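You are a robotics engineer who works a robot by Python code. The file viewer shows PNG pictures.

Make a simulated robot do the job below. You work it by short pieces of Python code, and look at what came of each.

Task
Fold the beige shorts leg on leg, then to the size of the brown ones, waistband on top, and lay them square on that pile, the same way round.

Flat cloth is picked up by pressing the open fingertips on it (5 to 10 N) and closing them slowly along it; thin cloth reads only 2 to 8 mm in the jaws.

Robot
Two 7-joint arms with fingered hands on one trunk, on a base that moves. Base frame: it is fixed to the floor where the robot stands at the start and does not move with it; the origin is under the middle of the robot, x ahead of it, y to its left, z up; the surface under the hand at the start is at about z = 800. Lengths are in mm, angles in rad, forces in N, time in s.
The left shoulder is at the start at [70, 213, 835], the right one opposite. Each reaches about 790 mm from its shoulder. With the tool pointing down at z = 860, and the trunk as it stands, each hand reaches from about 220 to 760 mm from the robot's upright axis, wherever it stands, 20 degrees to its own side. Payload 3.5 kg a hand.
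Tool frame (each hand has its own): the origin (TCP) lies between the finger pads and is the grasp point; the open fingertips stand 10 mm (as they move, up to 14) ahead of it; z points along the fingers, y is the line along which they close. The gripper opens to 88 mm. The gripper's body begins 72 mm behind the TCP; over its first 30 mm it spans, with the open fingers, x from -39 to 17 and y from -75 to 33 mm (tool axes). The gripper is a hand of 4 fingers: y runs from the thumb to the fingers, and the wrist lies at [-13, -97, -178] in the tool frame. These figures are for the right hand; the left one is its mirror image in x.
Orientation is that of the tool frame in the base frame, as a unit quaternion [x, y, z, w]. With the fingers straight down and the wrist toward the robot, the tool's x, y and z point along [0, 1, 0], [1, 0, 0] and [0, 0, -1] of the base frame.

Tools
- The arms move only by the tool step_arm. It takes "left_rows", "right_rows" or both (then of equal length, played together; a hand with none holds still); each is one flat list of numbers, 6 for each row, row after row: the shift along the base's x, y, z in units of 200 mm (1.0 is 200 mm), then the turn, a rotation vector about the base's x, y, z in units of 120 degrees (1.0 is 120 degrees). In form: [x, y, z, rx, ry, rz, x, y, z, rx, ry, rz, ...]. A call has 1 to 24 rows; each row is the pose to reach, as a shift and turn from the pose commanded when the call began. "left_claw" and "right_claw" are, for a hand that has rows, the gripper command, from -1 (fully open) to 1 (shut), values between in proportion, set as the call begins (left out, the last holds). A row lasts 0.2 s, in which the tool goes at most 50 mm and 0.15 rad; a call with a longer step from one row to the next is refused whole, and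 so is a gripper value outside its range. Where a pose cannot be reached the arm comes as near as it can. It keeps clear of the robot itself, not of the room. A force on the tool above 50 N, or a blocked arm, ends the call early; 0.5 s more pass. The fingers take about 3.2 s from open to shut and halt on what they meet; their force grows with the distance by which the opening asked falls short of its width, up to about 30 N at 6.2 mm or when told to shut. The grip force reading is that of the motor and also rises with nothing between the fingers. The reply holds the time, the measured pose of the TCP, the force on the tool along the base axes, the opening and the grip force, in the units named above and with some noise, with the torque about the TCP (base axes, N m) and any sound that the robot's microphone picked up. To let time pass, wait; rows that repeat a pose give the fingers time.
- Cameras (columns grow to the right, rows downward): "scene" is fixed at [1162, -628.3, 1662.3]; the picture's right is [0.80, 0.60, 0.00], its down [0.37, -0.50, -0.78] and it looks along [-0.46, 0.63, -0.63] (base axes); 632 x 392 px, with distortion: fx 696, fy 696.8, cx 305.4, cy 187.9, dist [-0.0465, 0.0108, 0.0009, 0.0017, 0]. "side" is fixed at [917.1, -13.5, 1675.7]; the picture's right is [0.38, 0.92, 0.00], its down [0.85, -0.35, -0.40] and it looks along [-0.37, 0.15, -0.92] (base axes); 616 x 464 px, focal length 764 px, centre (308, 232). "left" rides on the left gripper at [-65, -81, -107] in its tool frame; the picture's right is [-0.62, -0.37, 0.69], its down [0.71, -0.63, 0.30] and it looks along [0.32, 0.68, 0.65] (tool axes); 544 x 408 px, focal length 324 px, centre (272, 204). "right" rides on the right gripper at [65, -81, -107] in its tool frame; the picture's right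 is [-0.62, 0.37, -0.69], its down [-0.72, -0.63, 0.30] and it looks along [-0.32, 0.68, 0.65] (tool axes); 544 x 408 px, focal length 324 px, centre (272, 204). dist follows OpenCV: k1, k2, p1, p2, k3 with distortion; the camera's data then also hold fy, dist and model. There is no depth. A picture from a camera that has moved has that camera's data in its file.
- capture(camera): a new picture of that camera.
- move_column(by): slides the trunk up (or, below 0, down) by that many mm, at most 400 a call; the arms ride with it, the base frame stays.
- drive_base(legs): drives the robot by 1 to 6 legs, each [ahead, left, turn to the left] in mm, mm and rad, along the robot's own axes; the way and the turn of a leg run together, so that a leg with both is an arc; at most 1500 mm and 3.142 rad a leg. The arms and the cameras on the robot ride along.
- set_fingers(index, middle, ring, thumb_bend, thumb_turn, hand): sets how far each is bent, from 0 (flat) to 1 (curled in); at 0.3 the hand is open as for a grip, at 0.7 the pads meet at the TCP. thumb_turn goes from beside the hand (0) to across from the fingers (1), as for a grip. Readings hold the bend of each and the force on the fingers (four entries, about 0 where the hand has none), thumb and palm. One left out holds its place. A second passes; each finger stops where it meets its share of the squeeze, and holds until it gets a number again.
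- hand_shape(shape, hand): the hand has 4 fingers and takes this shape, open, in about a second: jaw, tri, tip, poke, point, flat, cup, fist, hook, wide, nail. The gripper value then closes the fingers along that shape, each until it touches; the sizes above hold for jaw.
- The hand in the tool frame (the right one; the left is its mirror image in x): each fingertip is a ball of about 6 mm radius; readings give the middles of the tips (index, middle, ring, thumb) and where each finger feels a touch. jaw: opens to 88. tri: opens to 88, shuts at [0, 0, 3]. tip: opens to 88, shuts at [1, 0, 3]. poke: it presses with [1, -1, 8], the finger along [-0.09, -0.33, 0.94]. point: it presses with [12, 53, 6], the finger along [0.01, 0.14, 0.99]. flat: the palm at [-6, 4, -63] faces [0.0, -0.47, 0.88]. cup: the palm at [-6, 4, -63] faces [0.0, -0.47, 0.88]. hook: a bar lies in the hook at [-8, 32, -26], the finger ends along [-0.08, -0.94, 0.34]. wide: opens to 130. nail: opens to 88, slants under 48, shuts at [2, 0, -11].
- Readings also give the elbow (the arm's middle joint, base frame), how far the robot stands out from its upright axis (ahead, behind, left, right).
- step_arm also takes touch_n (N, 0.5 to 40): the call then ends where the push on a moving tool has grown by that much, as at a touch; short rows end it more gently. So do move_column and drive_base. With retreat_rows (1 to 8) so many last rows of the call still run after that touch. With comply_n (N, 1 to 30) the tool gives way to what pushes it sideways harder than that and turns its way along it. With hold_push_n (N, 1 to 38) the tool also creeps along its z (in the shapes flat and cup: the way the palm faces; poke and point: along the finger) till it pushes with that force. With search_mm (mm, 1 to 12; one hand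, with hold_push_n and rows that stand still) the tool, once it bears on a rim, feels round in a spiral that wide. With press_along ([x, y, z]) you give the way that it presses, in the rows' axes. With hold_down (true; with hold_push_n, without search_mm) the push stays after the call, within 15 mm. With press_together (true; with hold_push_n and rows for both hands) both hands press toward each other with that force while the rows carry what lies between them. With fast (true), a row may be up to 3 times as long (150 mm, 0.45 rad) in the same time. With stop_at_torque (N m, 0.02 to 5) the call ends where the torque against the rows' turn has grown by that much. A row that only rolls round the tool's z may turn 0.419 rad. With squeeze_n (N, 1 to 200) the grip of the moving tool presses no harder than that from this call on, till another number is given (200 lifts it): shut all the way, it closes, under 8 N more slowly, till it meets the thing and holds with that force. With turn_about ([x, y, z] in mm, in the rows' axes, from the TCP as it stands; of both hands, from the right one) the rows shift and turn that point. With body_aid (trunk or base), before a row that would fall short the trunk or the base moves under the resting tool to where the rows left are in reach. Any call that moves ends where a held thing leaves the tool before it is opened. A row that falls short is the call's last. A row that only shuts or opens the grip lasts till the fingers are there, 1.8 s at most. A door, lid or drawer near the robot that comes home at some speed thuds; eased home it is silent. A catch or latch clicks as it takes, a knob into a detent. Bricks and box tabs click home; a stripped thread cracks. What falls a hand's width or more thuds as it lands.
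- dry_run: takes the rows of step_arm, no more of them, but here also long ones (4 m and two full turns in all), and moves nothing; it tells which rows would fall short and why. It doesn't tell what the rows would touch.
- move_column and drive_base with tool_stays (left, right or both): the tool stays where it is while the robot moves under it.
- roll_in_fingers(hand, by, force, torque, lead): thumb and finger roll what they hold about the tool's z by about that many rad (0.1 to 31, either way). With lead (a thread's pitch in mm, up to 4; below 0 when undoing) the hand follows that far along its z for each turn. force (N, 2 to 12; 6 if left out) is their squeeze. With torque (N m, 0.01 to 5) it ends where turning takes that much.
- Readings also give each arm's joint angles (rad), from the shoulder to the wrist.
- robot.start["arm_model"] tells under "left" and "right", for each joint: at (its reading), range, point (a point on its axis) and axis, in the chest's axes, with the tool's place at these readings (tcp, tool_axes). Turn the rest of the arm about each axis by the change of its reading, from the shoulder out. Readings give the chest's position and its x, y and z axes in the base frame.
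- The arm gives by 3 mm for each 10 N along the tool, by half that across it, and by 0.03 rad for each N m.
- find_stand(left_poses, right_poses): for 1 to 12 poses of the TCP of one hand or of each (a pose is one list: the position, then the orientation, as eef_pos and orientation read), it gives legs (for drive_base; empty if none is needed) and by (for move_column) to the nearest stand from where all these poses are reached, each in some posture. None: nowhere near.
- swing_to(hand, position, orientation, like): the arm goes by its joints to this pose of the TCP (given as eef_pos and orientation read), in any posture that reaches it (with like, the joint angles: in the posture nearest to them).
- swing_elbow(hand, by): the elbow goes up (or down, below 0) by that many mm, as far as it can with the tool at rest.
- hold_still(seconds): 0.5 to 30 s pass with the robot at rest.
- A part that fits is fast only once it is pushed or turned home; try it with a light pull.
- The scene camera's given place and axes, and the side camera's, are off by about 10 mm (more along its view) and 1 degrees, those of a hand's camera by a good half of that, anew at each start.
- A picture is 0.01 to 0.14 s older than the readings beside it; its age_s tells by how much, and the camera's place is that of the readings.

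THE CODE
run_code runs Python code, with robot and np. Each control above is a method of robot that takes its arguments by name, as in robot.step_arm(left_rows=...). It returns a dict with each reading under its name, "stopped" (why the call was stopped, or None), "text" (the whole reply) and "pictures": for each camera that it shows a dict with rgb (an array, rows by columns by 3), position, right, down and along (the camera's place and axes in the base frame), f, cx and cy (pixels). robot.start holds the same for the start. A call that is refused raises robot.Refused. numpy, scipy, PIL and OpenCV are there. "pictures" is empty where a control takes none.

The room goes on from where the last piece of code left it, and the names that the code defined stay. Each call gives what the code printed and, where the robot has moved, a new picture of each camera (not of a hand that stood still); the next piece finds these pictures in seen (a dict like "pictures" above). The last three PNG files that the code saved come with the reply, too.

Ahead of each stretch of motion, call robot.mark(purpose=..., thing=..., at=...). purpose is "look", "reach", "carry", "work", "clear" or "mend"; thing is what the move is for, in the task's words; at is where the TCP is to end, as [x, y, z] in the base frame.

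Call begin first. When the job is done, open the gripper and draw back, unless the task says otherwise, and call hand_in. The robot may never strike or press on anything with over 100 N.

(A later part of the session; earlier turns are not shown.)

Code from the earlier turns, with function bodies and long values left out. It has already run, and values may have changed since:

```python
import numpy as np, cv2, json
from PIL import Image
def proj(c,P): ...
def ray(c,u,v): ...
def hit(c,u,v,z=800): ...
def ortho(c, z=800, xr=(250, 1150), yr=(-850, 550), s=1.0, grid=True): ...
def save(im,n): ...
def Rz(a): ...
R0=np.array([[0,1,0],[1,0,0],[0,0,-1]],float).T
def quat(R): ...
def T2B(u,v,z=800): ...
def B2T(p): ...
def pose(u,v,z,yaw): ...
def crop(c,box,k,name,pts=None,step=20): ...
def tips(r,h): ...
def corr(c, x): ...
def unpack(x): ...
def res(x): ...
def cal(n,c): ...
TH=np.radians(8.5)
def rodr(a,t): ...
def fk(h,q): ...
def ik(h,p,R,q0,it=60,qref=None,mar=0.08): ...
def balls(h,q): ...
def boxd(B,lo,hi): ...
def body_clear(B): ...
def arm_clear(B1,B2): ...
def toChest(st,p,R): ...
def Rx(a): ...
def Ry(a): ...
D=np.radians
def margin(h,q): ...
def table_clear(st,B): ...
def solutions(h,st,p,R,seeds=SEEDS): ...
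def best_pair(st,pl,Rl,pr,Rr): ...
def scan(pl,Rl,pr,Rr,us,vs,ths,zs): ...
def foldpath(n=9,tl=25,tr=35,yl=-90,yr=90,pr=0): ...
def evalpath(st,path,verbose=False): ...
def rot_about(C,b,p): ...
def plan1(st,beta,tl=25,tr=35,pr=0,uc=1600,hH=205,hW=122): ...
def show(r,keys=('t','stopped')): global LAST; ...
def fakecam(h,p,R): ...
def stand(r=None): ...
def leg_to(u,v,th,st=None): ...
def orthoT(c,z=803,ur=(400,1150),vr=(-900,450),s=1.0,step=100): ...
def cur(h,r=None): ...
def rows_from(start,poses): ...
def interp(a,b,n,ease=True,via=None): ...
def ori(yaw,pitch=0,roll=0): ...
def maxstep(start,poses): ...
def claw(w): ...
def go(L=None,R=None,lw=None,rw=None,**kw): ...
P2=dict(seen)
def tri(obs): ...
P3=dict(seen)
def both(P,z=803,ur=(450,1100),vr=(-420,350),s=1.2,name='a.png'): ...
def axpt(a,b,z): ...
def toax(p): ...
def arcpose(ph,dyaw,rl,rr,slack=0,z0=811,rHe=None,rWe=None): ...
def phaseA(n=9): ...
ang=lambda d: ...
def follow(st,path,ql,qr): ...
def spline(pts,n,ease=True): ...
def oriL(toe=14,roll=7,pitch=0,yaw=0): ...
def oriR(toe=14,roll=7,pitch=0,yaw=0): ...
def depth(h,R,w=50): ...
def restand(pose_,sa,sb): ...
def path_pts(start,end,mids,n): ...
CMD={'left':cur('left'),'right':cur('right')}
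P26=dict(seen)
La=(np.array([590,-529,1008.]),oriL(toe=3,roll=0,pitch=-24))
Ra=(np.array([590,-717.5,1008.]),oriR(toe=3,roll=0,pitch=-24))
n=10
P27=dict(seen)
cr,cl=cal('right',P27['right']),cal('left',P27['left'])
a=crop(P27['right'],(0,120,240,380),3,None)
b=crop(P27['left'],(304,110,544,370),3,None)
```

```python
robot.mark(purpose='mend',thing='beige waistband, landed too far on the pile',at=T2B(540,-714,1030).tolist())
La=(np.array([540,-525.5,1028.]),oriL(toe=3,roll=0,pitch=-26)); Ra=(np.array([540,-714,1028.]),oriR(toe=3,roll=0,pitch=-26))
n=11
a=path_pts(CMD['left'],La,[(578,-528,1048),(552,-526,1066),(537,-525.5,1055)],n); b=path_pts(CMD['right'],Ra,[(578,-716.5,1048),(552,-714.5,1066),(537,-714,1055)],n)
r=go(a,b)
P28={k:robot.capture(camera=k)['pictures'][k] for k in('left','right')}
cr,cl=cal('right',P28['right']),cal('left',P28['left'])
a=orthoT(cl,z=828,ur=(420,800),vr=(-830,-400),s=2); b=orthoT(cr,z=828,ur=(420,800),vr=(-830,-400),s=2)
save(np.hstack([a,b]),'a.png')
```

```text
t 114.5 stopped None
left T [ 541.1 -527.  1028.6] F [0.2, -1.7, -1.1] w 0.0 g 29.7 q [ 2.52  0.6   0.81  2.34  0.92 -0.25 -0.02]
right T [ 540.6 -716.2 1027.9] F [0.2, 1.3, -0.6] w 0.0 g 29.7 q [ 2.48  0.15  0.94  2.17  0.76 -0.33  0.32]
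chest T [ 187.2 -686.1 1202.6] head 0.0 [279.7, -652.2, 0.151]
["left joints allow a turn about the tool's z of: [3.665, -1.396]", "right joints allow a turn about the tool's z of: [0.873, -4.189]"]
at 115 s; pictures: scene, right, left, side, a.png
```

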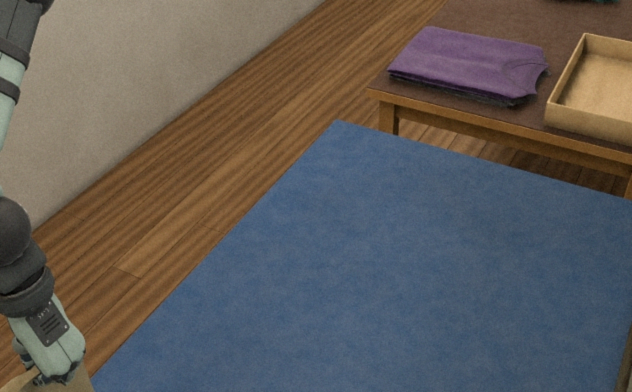

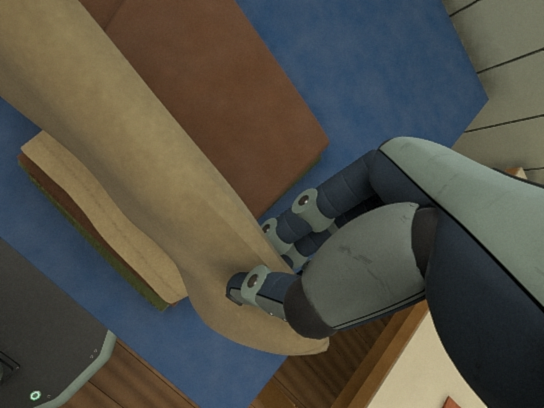

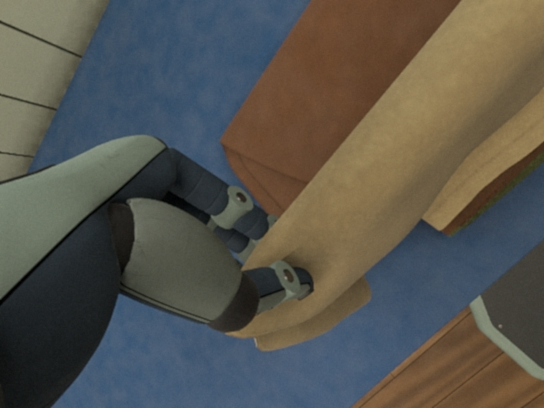

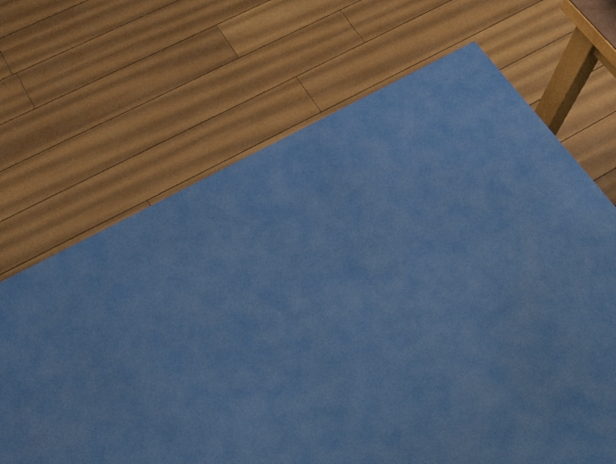

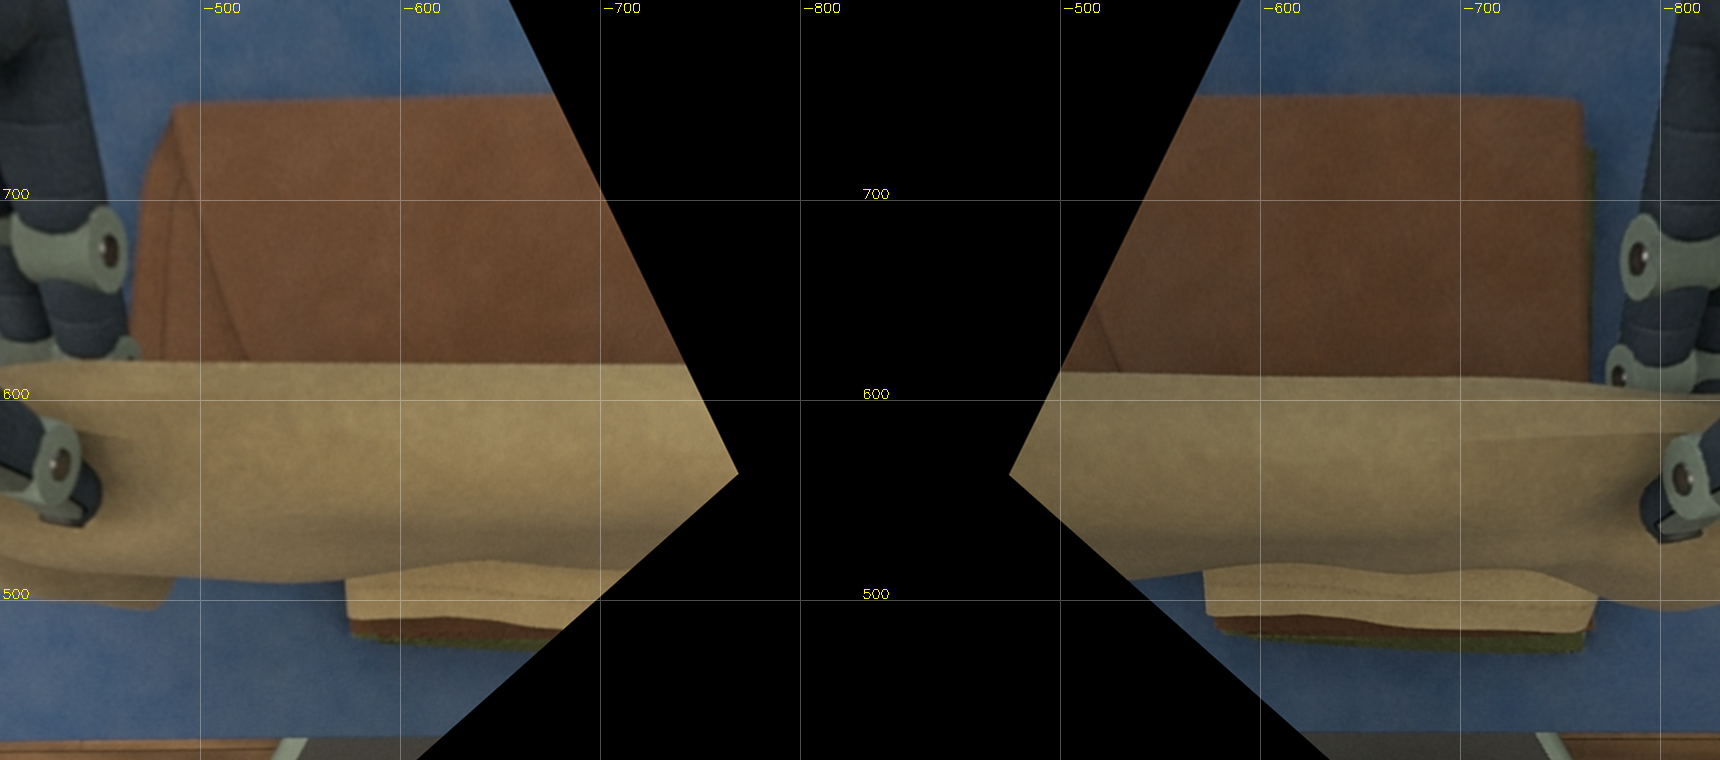

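```python
robot.mark(purpose='carry',thing='folded beige shorts onto the brown pile',at=T2B(702,-715,860).tolist())
La=(np.array([654,-526,912.]),oriL(toe=3,roll=0,pitch=-38)); Ra=(np.array([654,-714,912.]),oriR(toe=3,roll=0,pitch=-38))
a=interp(CMD['left'],La,10); b=interp(CMD['right'],Ra,10)
d=robot.dry_run(left_rows=rows_from(CMD['left'],a+[(np.array([705,-526,858.]),oriL(3,0,-42))]),right_rows=rows_from(CMD['right'],b+[(np.array([705,-714,858.]),oriR(3,0,-42))])); print(d['text'].split('\n')[0:2])
if 'every row' in d['text']:
    r=go(a,b)
    P29={k:robot.capture(camera=k)['pictures'][k] for k in('left','right')}
    cr,cl=cal('right',P29['right']),cal('left',P29['left'])
    a=orthoT(cl,z=828,ur=(420,800),vr=(-830,-400),s=2); b=orthoT(cr,z=828,ur=(420,800),vr=(-830,-400),s=2)
    save(np.hstack([a,b]),'a.png')
```

```text
['every row is in reach', 'left fingertips at the last pose, as now bent (base frame): [[774.0, -423.0, 856.0], [772.0, -409.0, 856.0], [771.0, -394.0, 858.0], [763.0, -418.0, 867.0]]']
t 117.4 stopped None
left T [ 654.8 -528.   912.1] F [-0.7, -0.5, -0.8] w 0.0 g 30.1 q [ 2.03  0.32  0.66  1.6   0.77 -0.43 -0.36]
right T [ 654.1 -716.1  911.4] F [-0.2, 0.3, -0.2] w 0.0 g 29.9 q [ 2.02 -0.04  0.66  1.47  0.63 -0.54 -0.05]
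chest T [ 188.8 -685.8 1202.5] head 0.0 [279.7, -652.2, 0.151]
["left joints allow a turn about the tool's z of: [1.745, -1.047]", "right joints allow a turn about the tool's z of: [0.698, -1.571]"]
at 118 s; pictures: scene, right, left, side, a.png
```

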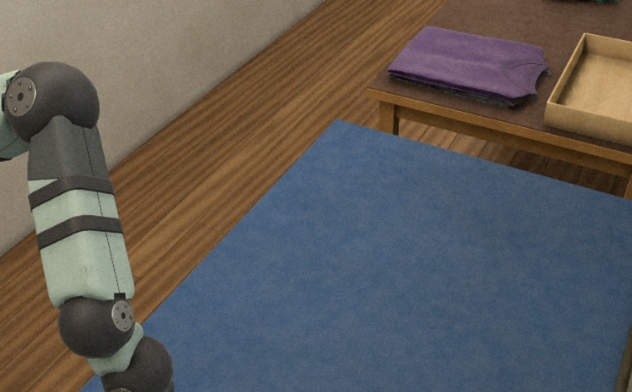

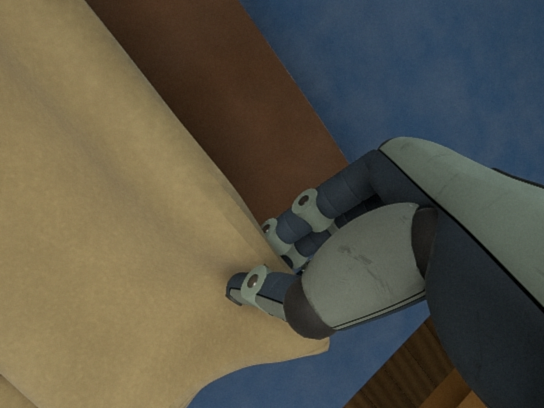

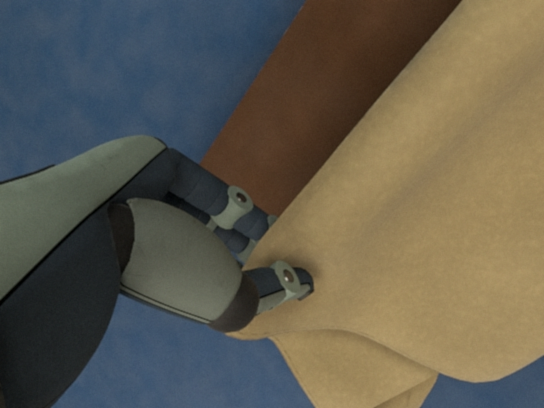

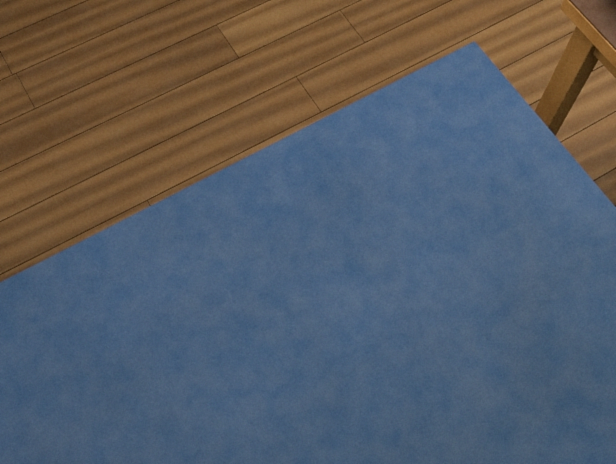

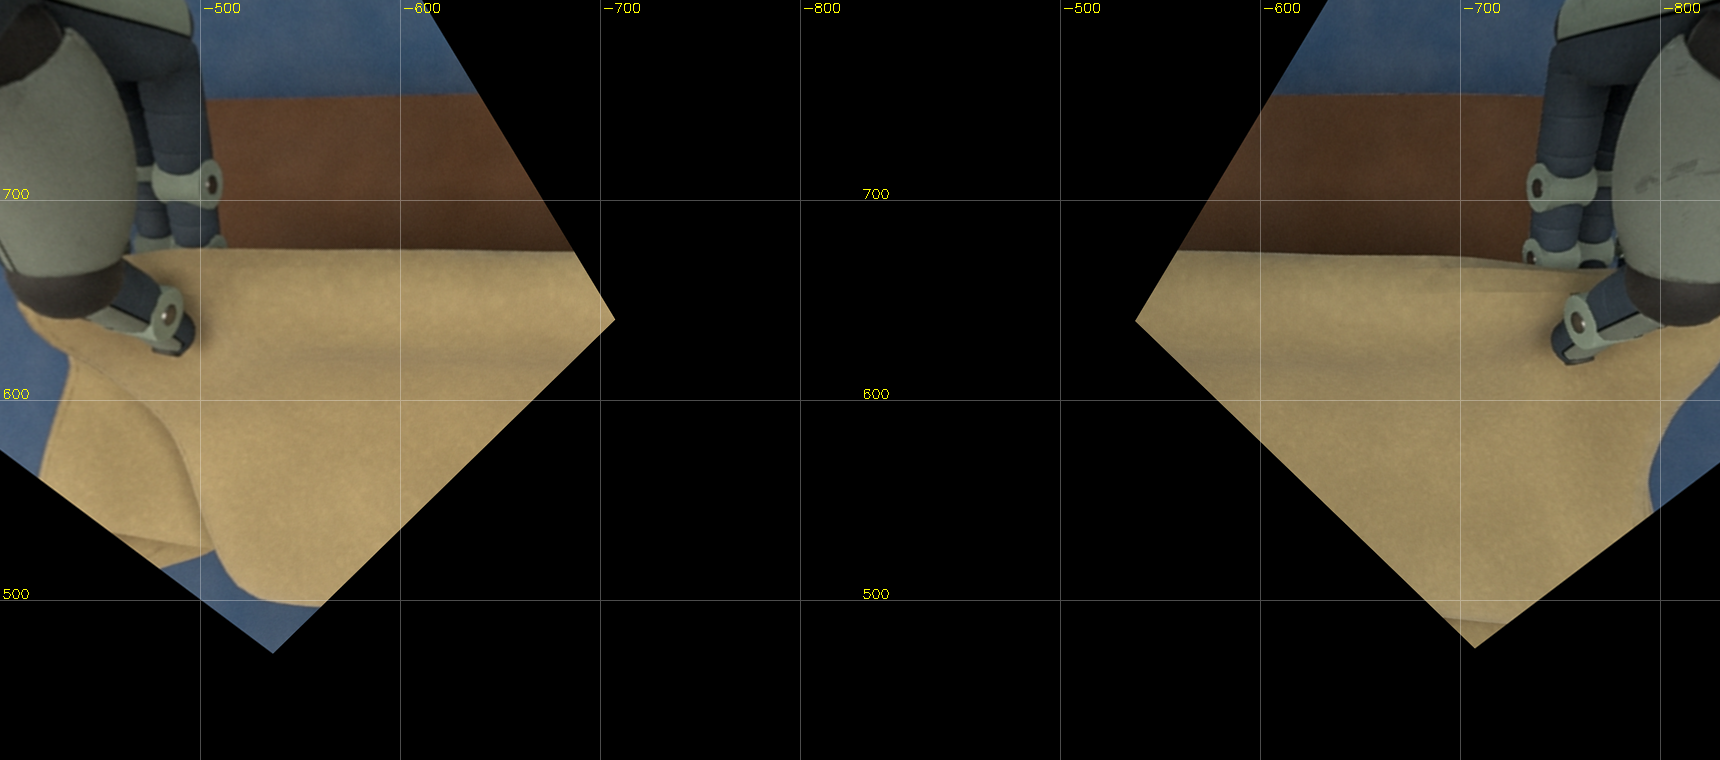

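```python
La=(np.array([728,-526,858.]),oriL(toe=3,roll=0,pitch=-40)); Ra=(np.array([728,-714,858.]),oriR(toe=3,roll=0,pitch=-40))
a=interp(CMD['left'],La,8,via=(700,-526,895)); b=interp(CMD['right'],Ra,8,via=(700,-714,895))
d=robot.dry_run(left_rows=rows_from(CMD['left'],a+[(np.array([775,-526,885.]),oriL(3,0,-30))]),right_rows=rows_from(CMD['right'],b+[(np.array([775,-714,885.]),oriR(3,0,-30))])); print(d['text'].split('\n')[0:2])
if 'every row' in d['text']:
    r=go(a,b)
    P30={k:robot.capture(camera=k)['pictures'][k] for k in('left','right')}
    cr,cl=cal('right',P30['right']),cal('left',P30['left'])
    a=orthoT(cl,z=830,ur=(420,800),vr=(-830,-400),s=2); b=orthoT(cr,z=830,ur=(420,800),vr=(-830,-400),s=2)
    save(np.hstack([a,b]),'a.png')
```

```text
['every row is in reach', 'left fingertips at the last pose, as now bent (base frame): [[843.0, -412.0, 884.0], [842.0, -398.0, 883.0], [840.0, -383.0, 885.0], [830.0, -408.0, 892.0]]']
t 120.3 stopped None
left T [ 727.9 -527.2  858.3] F [-0.2, -0.9, -0.4] w 0.0 g 30.4 q [ 1.76  0.1   0.53  1.01  0.7  -0.7  -0.5 ]
right T [ 728.4 -716.6  857.6] F [-0.1, 0.2, 0.2] w 0.0 g 30.2 q [ 1.7  -0.22  0.42  0.8   0.56 -0.87 -0.19]
chest T [ 188.7 -686.  1202.5] head 0.0 [279.7, -652.2, 0.151]
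["left joints allow a turn about the tool's z of: [0.873, -0.524]", "right joints allow a turn about the tool's z of: [0.349, -0.873]"]
at 121 s; pictures: scene, right, left, side, a.png
```

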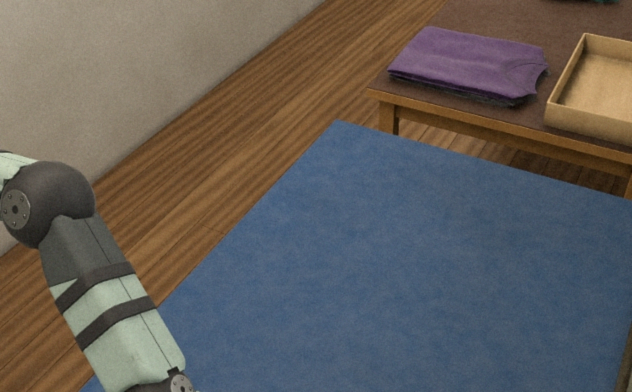

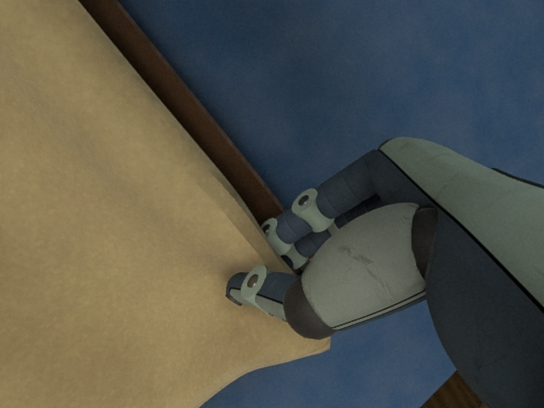

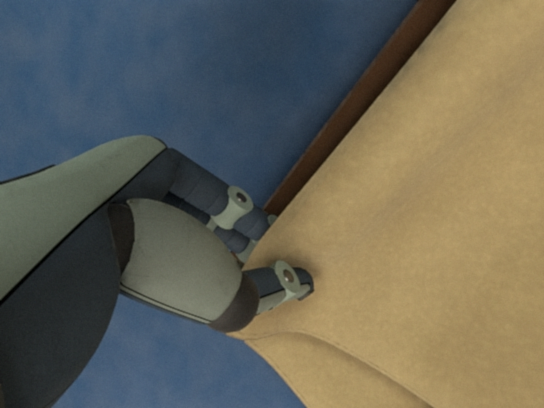

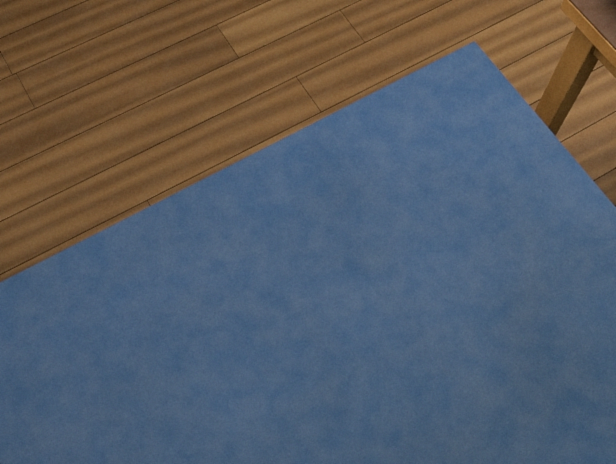

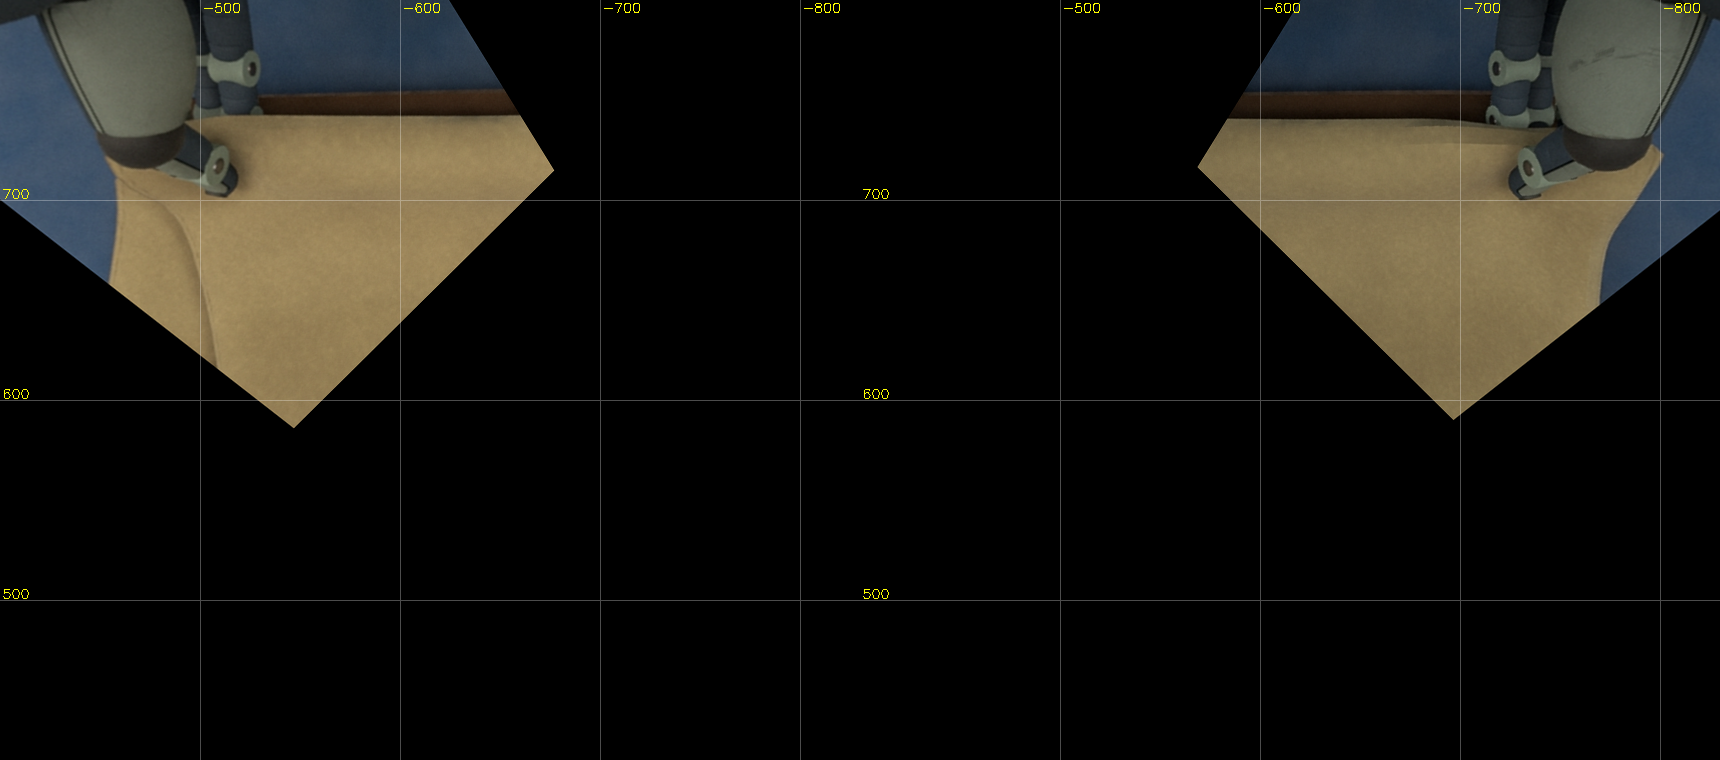

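```python
robot.mark(purpose='clear',thing='folded beige shorts',at=T2B(640,-735,1040).tolist())
r=go([La],[Ra],lw=42,rw=42)
Lb=(np.array([640,-500,1040.]),oriL(toe=3,roll=0,pitch=-35)); Rb=(np.array([640,-740,1040.]),oriR(toe=3,roll=0,pitch=-35))
n=14
a=path_pts(La,Lb,[(755,-526,864),(772,-525,890),(760,-520,940)],n); b=path_pts(Ra,Rb,[(755,-714,864),(772,-715,890),(760,-720,940)],n)
print(maxstep(La,a))
d=robot.dry_run(left_rows=rows_from(CMD['left'],a),right_rows=rows_from(CMD['right'],b)); print(d['text'].split('\n')[0:2])
if 'every row' in d['text']:
    r=go(a,b)
    P31={k:robot.capture(camera=k)['pictures'][k] for k in('left','right')}
    cr,cl=cal('right',P31['right']),cal('left',P31['left'])
    a=orthoT(cl,z=835,ur=(420,800),vr=(-830,-400),s=2); b=orthoT(cr,z=835,ur=(420,800),vr=(-830,-400),s=2)
    save(np.hstack([a,b]),'a.png')
```

```text
t 121.8 stopped None
left T [ 727.9 -527.   858.2] F [-0.3, -0.2, -0.2] w 42.8 g 0.0 q [ 1.76  0.1   0.53  1.01  0.7  -0.7  -0.5 ]
right T [ 728.1 -716.2  857.6] F [0.2, -0.1, 0.3] w 42.1 g 0.1 q [ 1.7  -0.22  0.42  0.8   0.56 -0.87 -0.19]
chest T [ 188.8 -685.9 1202.5] head 0.0 [279.7, -652.2, 0.151]
["left joints allow a turn about the tool's z of: [0.873, -0.524]", "right joints allow a turn about the tool's z of: [0.349, -0.873]"]
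(22.6, 0.008)
['every row is in reach', 'left fingertips at the last pose, as now bent (base frame): [[728.0, -405.0, 1023.0], [726.0, -391.0, 1022.0], [727.0, -377.0, 1023.0], [682.0, -404.0, 1054.0]]']
t 125.2 stopped None
left T [ 639.9 -501.  1040.2] F [-0.3, -0.4, -0.1] w 42.8 g 0.0 q [ 2.38  0.44  0.69  1.75  0.93 -0.6  -0.42]
right T [ 639.8 -742.4 1040. ] F [0.0, -0.1, 0.1] w 41.8 g 0.1 q [ 2.39  0.07  0.67  1.68  0.64 -0.7  -0.02]
chest T [ 187.9 -686.  1201.9] head 0.0 [279.7, -652.2, 0.151]
["left joints allow a turn about the tool's z of: [2.269, -1.047]", "right joints allow a turn about the tool's z of: [0.698, -1.745]"]
at 125 s; pictures: scene, right, left, side, a.png
```

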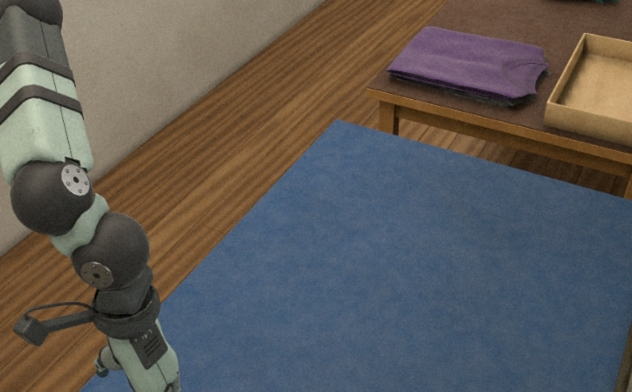

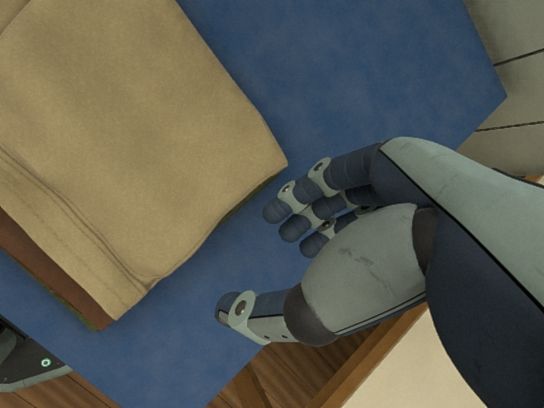

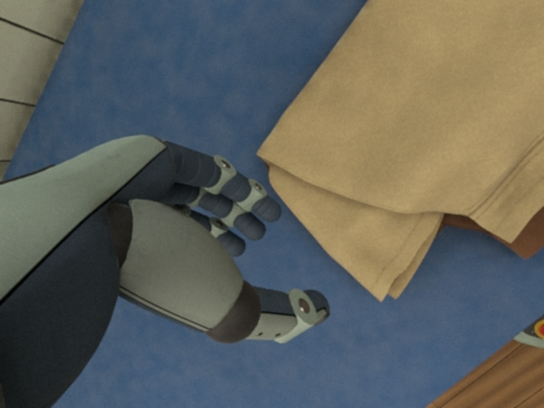

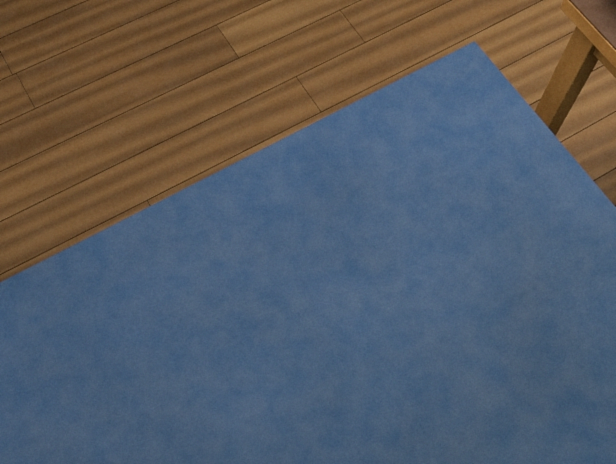

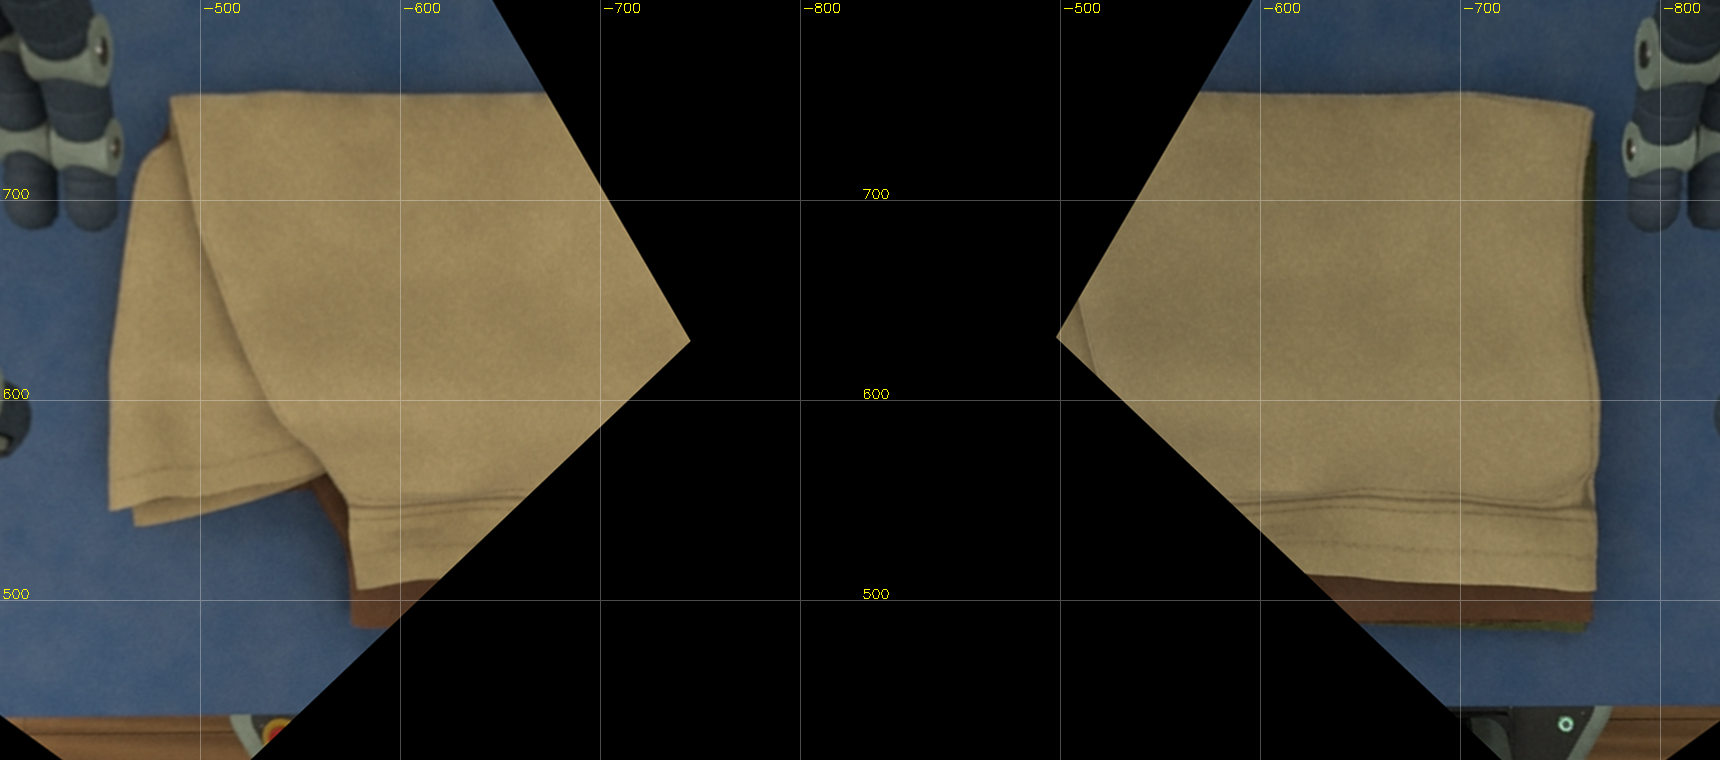

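```python
P31=dict(seen); cr,cl=cal('right',P31['right']),cal('left',P31['left'])
crop(P31['right'],(0,120,300,350),4,'a.png'); crop(P31['left'],(244,80,544,310),4,'b.png')
# plane sweep in the overlap
def gray(c,z):
    d=dict(c)
    for k in('position','right','down','along'): d[k]=Rz(-TH)@np.array(c[k])
    im=ortho(d,z,(500,780),(-760,-480),1.0,grid=False).astype(np.float32).mean(2)
    return cv2.GaussianBlur(im,(0,0),1.2)-cv2.GaussianBlur(im,(0,0),7),im>5
zs=np.arange(822,880,2.); sc=[]
for z in zs:
    (a,ma),(b,mb)=gray(cl,z),gray(cr,z); m=cv2.erode((ma&mb).astype(np.uint8),np.ones((25,25))).astype(np.float32)
    f=lambda x:cv2.GaussianBlur(x*m,(0,0),12)
    sc.append(np.where(m>0,f(a*b)/np.sqrt(f(a*a)*f(b*b)+1e-6),-1))
sc=np.array(sc); Z=zs[sc.argmax(0)]; Q=sc.max(0)
print('    ',list(range(-540,-720,-20)))
for u in range(740,530,-20): print(u,[f'{Z[780-u,-480-v]:.0f}' if Q[780-u,-480-v]>0.3 else '---' for v in range(-540,-720,-20)])
```

```text
[-540, -560, -580, -600, -620, -640, -660, -680, -700]
740 ['---', '---', '834', '846', '848', '848', '838', '---', '---']
720 ['---', '---', '842', '844', '878', '878', '846', '---', '---']
700 ['---', '838', '838', '840', '840', '840', '842', '840', '---']
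680 ['---', '838', '840', '840', '840', '840', '842', '840', '830']
660 ['848', '846', '844', '842', '844', '844', '844', '846', '846']
640 ['856', '858', '854', '858', '856', '854', '848', '850', '852']
620 ['844', '866', '866', '864', '866', '866', '866', '866', '854']
600 ['---', '842', '870', '870', '870', '870', '870', '844', '---']
580 ['---', '---', '840', '868', '864', '868', '850', '---', '---']
560 ['---', '---', '---', '838', '862', '848', '---', '---', '---']
540 ['---', '---', '---', '---', '836', '---', '---', '---', '---']
at 125 s; pictures: a.png, b.png
```

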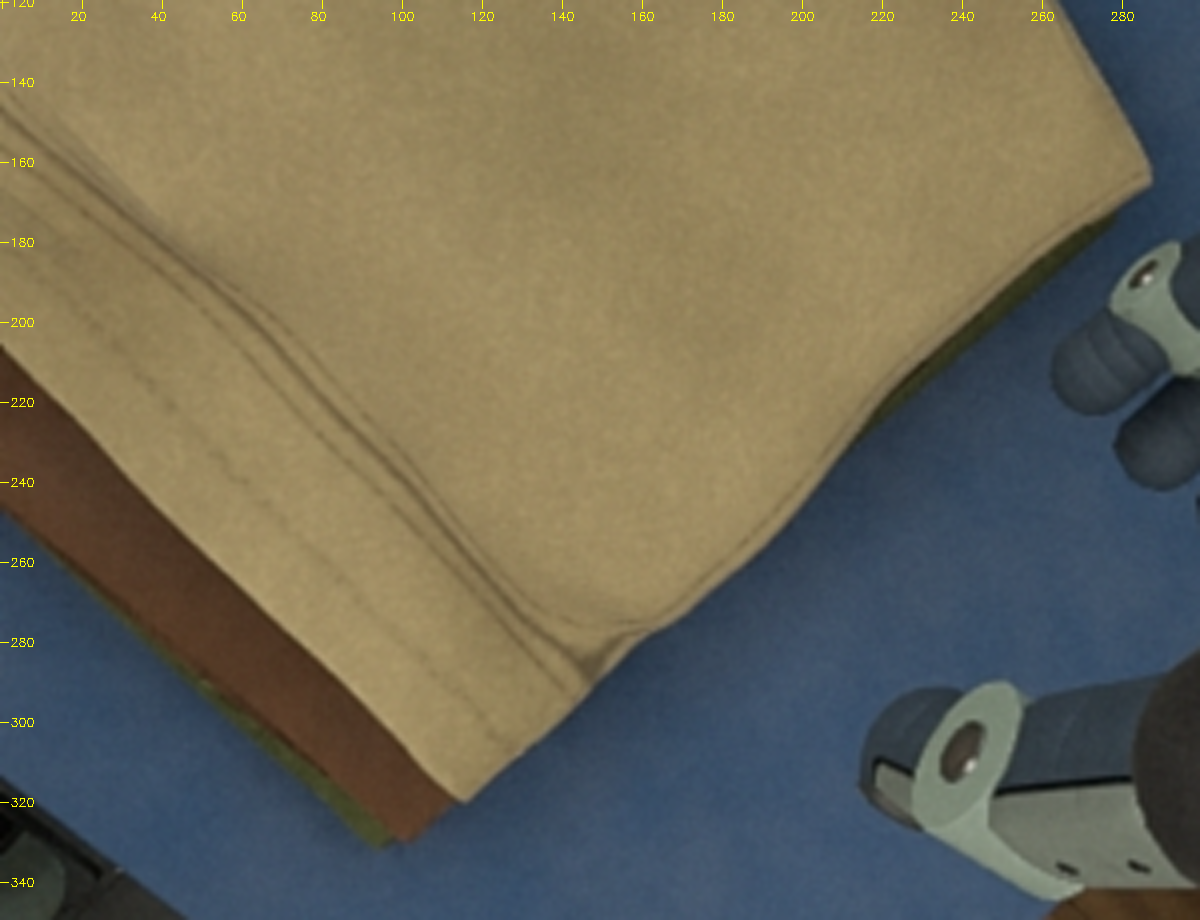

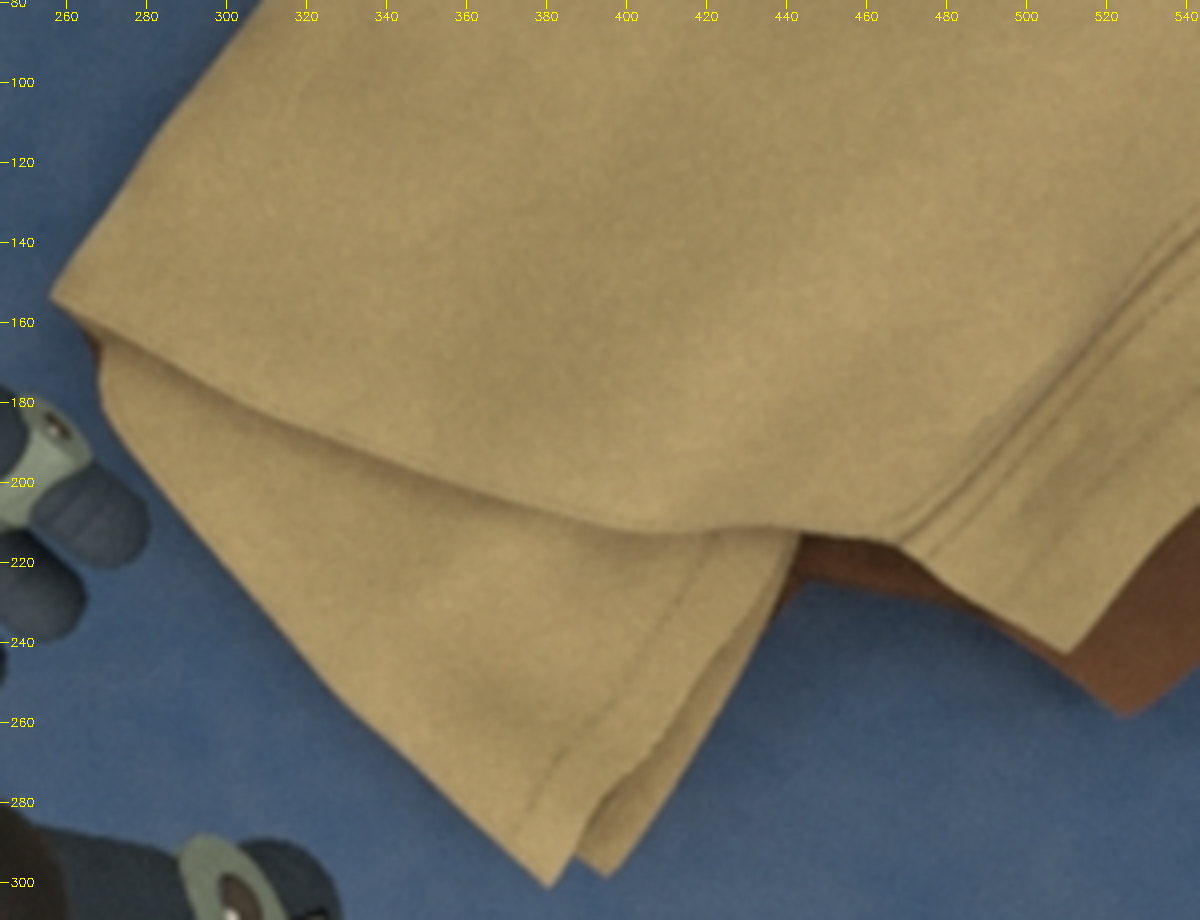

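```python
# height of the neighbouring table on the right
print(tri([(cal('left',P2['left']),(152,116)),(cal('left',P3['left']),(75,117))]), tri([(cal('left',P2['left']),(186,23)),(cal('left',P3['left']),(114,13))]))
def orip(yaw,p): return Rz(D(yaw))@Ry(-D(p))@R0
Lv=(np.array([560,-385,838.]),orip(-55,22)); Rv=(np.array([610,-845,838.]),orip(70,20))
ims=[]
for h,ps,pts_ in(('left',Lv,[(545,-455,830),(565,-560,835),(600,-545,865),(510,-578,850),(750,-485,840),(570,-700,830)]),('right',Rv,[(510,-765,850),(600,-762,865),(750,-765,840),(570,-735,828),(570,-600,830)])):
    c=fakecam(h,*ps); print(h,c['position'].round(),(ps[0]+ps[1]@[0,-97,-178]).round()); im=P31[h]['rgb'].copy()
    for p in proj(c,np.array(pts_,float)): cv2.circle(im,(int(p[0]),int(p[1])),4,(255,0,0),-1)
    ims.append(im)
save(np.hstack(ims),'a.png')
n=12
a=interp(CMD['left'],Lv,n,via=(590,-390,950)); b=interp(CMD['right'],Rv,n,via=(620,-845,950))
print(maxstep(CMD['left'],a),maxstep(CMD['right'],b))
d=robot.dry_run(left_rows=rows_from(CMD['left'],a),right_rows=rows_from(CMD['right'],b)); print(d['text'].split('\n')[0:2])
```

```text
(array([ 1007.3, -1305.5,   784.7]), [0.2, 0.2]) (array([  722.6, -1545.9,   788.7]), [0.1, 0.1])
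left [ 440. -328.  907.] [ 470. -257.  967.]
right [ 511. -929.  910.] [ 558. -988.  972.]
(25.4, 0.134) (23.7, 0.15)
['every row is in reach', 'left fingertips at the last pose, as now bent (base frame): [[625.0, -322.0, 846.0], [635.0, -312.0, 846.0], [646.0, -303.0, 848.0], [594.0, -281.0, 825.0]]']
at 125 s; pictures: scene, side, a.png
```

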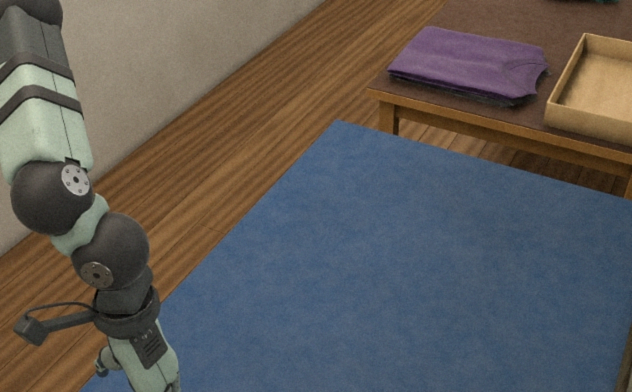

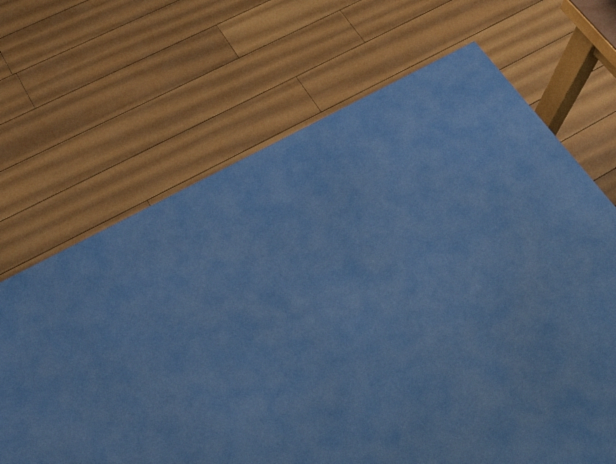

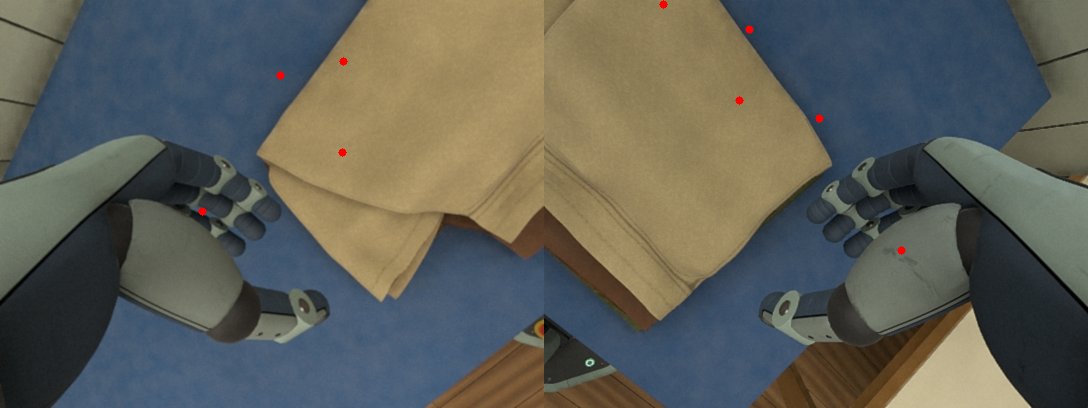

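```python
Lv=(np.array([555,-385,836.]),orip(-52,32)); Rv=(np.array([620,-845,836.]),orip(72,30))
n=15
a=interp(CMD['left'],Lv,n,via=(585,-385,950)); b=interp(CMD['right'],Rv,n,via=(625,-850,950))
print(maxstep(CMD['left'],a),maxstep(CMD['right'],b))
d=robot.dry_run(left_rows=rows_from(CMD['left'],a),right_rows=rows_from(CMD['right'],b)); print(d['text'].split('\n')[0:2])
robot.mark(purpose='look',thing='hump in the beige shorts on the pile',at=T2B(*Rv[0]).tolist())
if 'every row' in d['text']:
    r=go(a,b)
    P32={k:robot.capture(camera=k)['pictures'][k] for k in('left','right')}
    for h,nm in(('left','a.png'),('right','b.png')):
        im=P32[h]['rgb']; c=P32[h]
        up=-np.array([c['right'][2],c['down'][2]]); ang=np.degrees(np.arctan2(up[0],up[1]))
        big=Image.fromarray(im).resize((1632,1224),Image.LANCZOS).rotate(-ang,center=((900,420) if h=='left' else (720,420)),resample=Image.BICUBIC)
        big.crop((300,50,1500,850) if h=='left' else (120,50,1320,850)).save(nm)
```

```text
(20.8, 0.116) (19.1, 0.131)
['every row is in reach', 'left fingertips at the last pose, as now bent (base frame): [[620.0, -321.0, 848.0], [630.0, -310.0, 848.0], [639.0, -300.0, 851.0], [590.0, -285.0, 819.0]]']
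t 129.3 stopped None
left T [ 555.8 -386.6  837. ] F [-0.3, -0.7, -0.2] w 42.8 g 0.0 q [ 2.55  2.03  0.13  1.81  0.46 -0.52 -2.5 ]
right T [ 618.7 -847.9  835.8] F [0.0, 0.0, 0.0] w 41.8 g 0.0 q [ 1.59  0.85  0.4   1.66 -0.68 -0.42 -1.85]
chest T [ 186.  -686.  1203.1] head 0.0 [279.7, -652.2, 0.151]
["left joints allow a turn about the tool's z of: [0.349, -1.745]", "right joints allow a turn about the tool's z of: [1.571, -2.269]"]
at 129 s; pictures: scene, right, left, side, a.png, b.png
```

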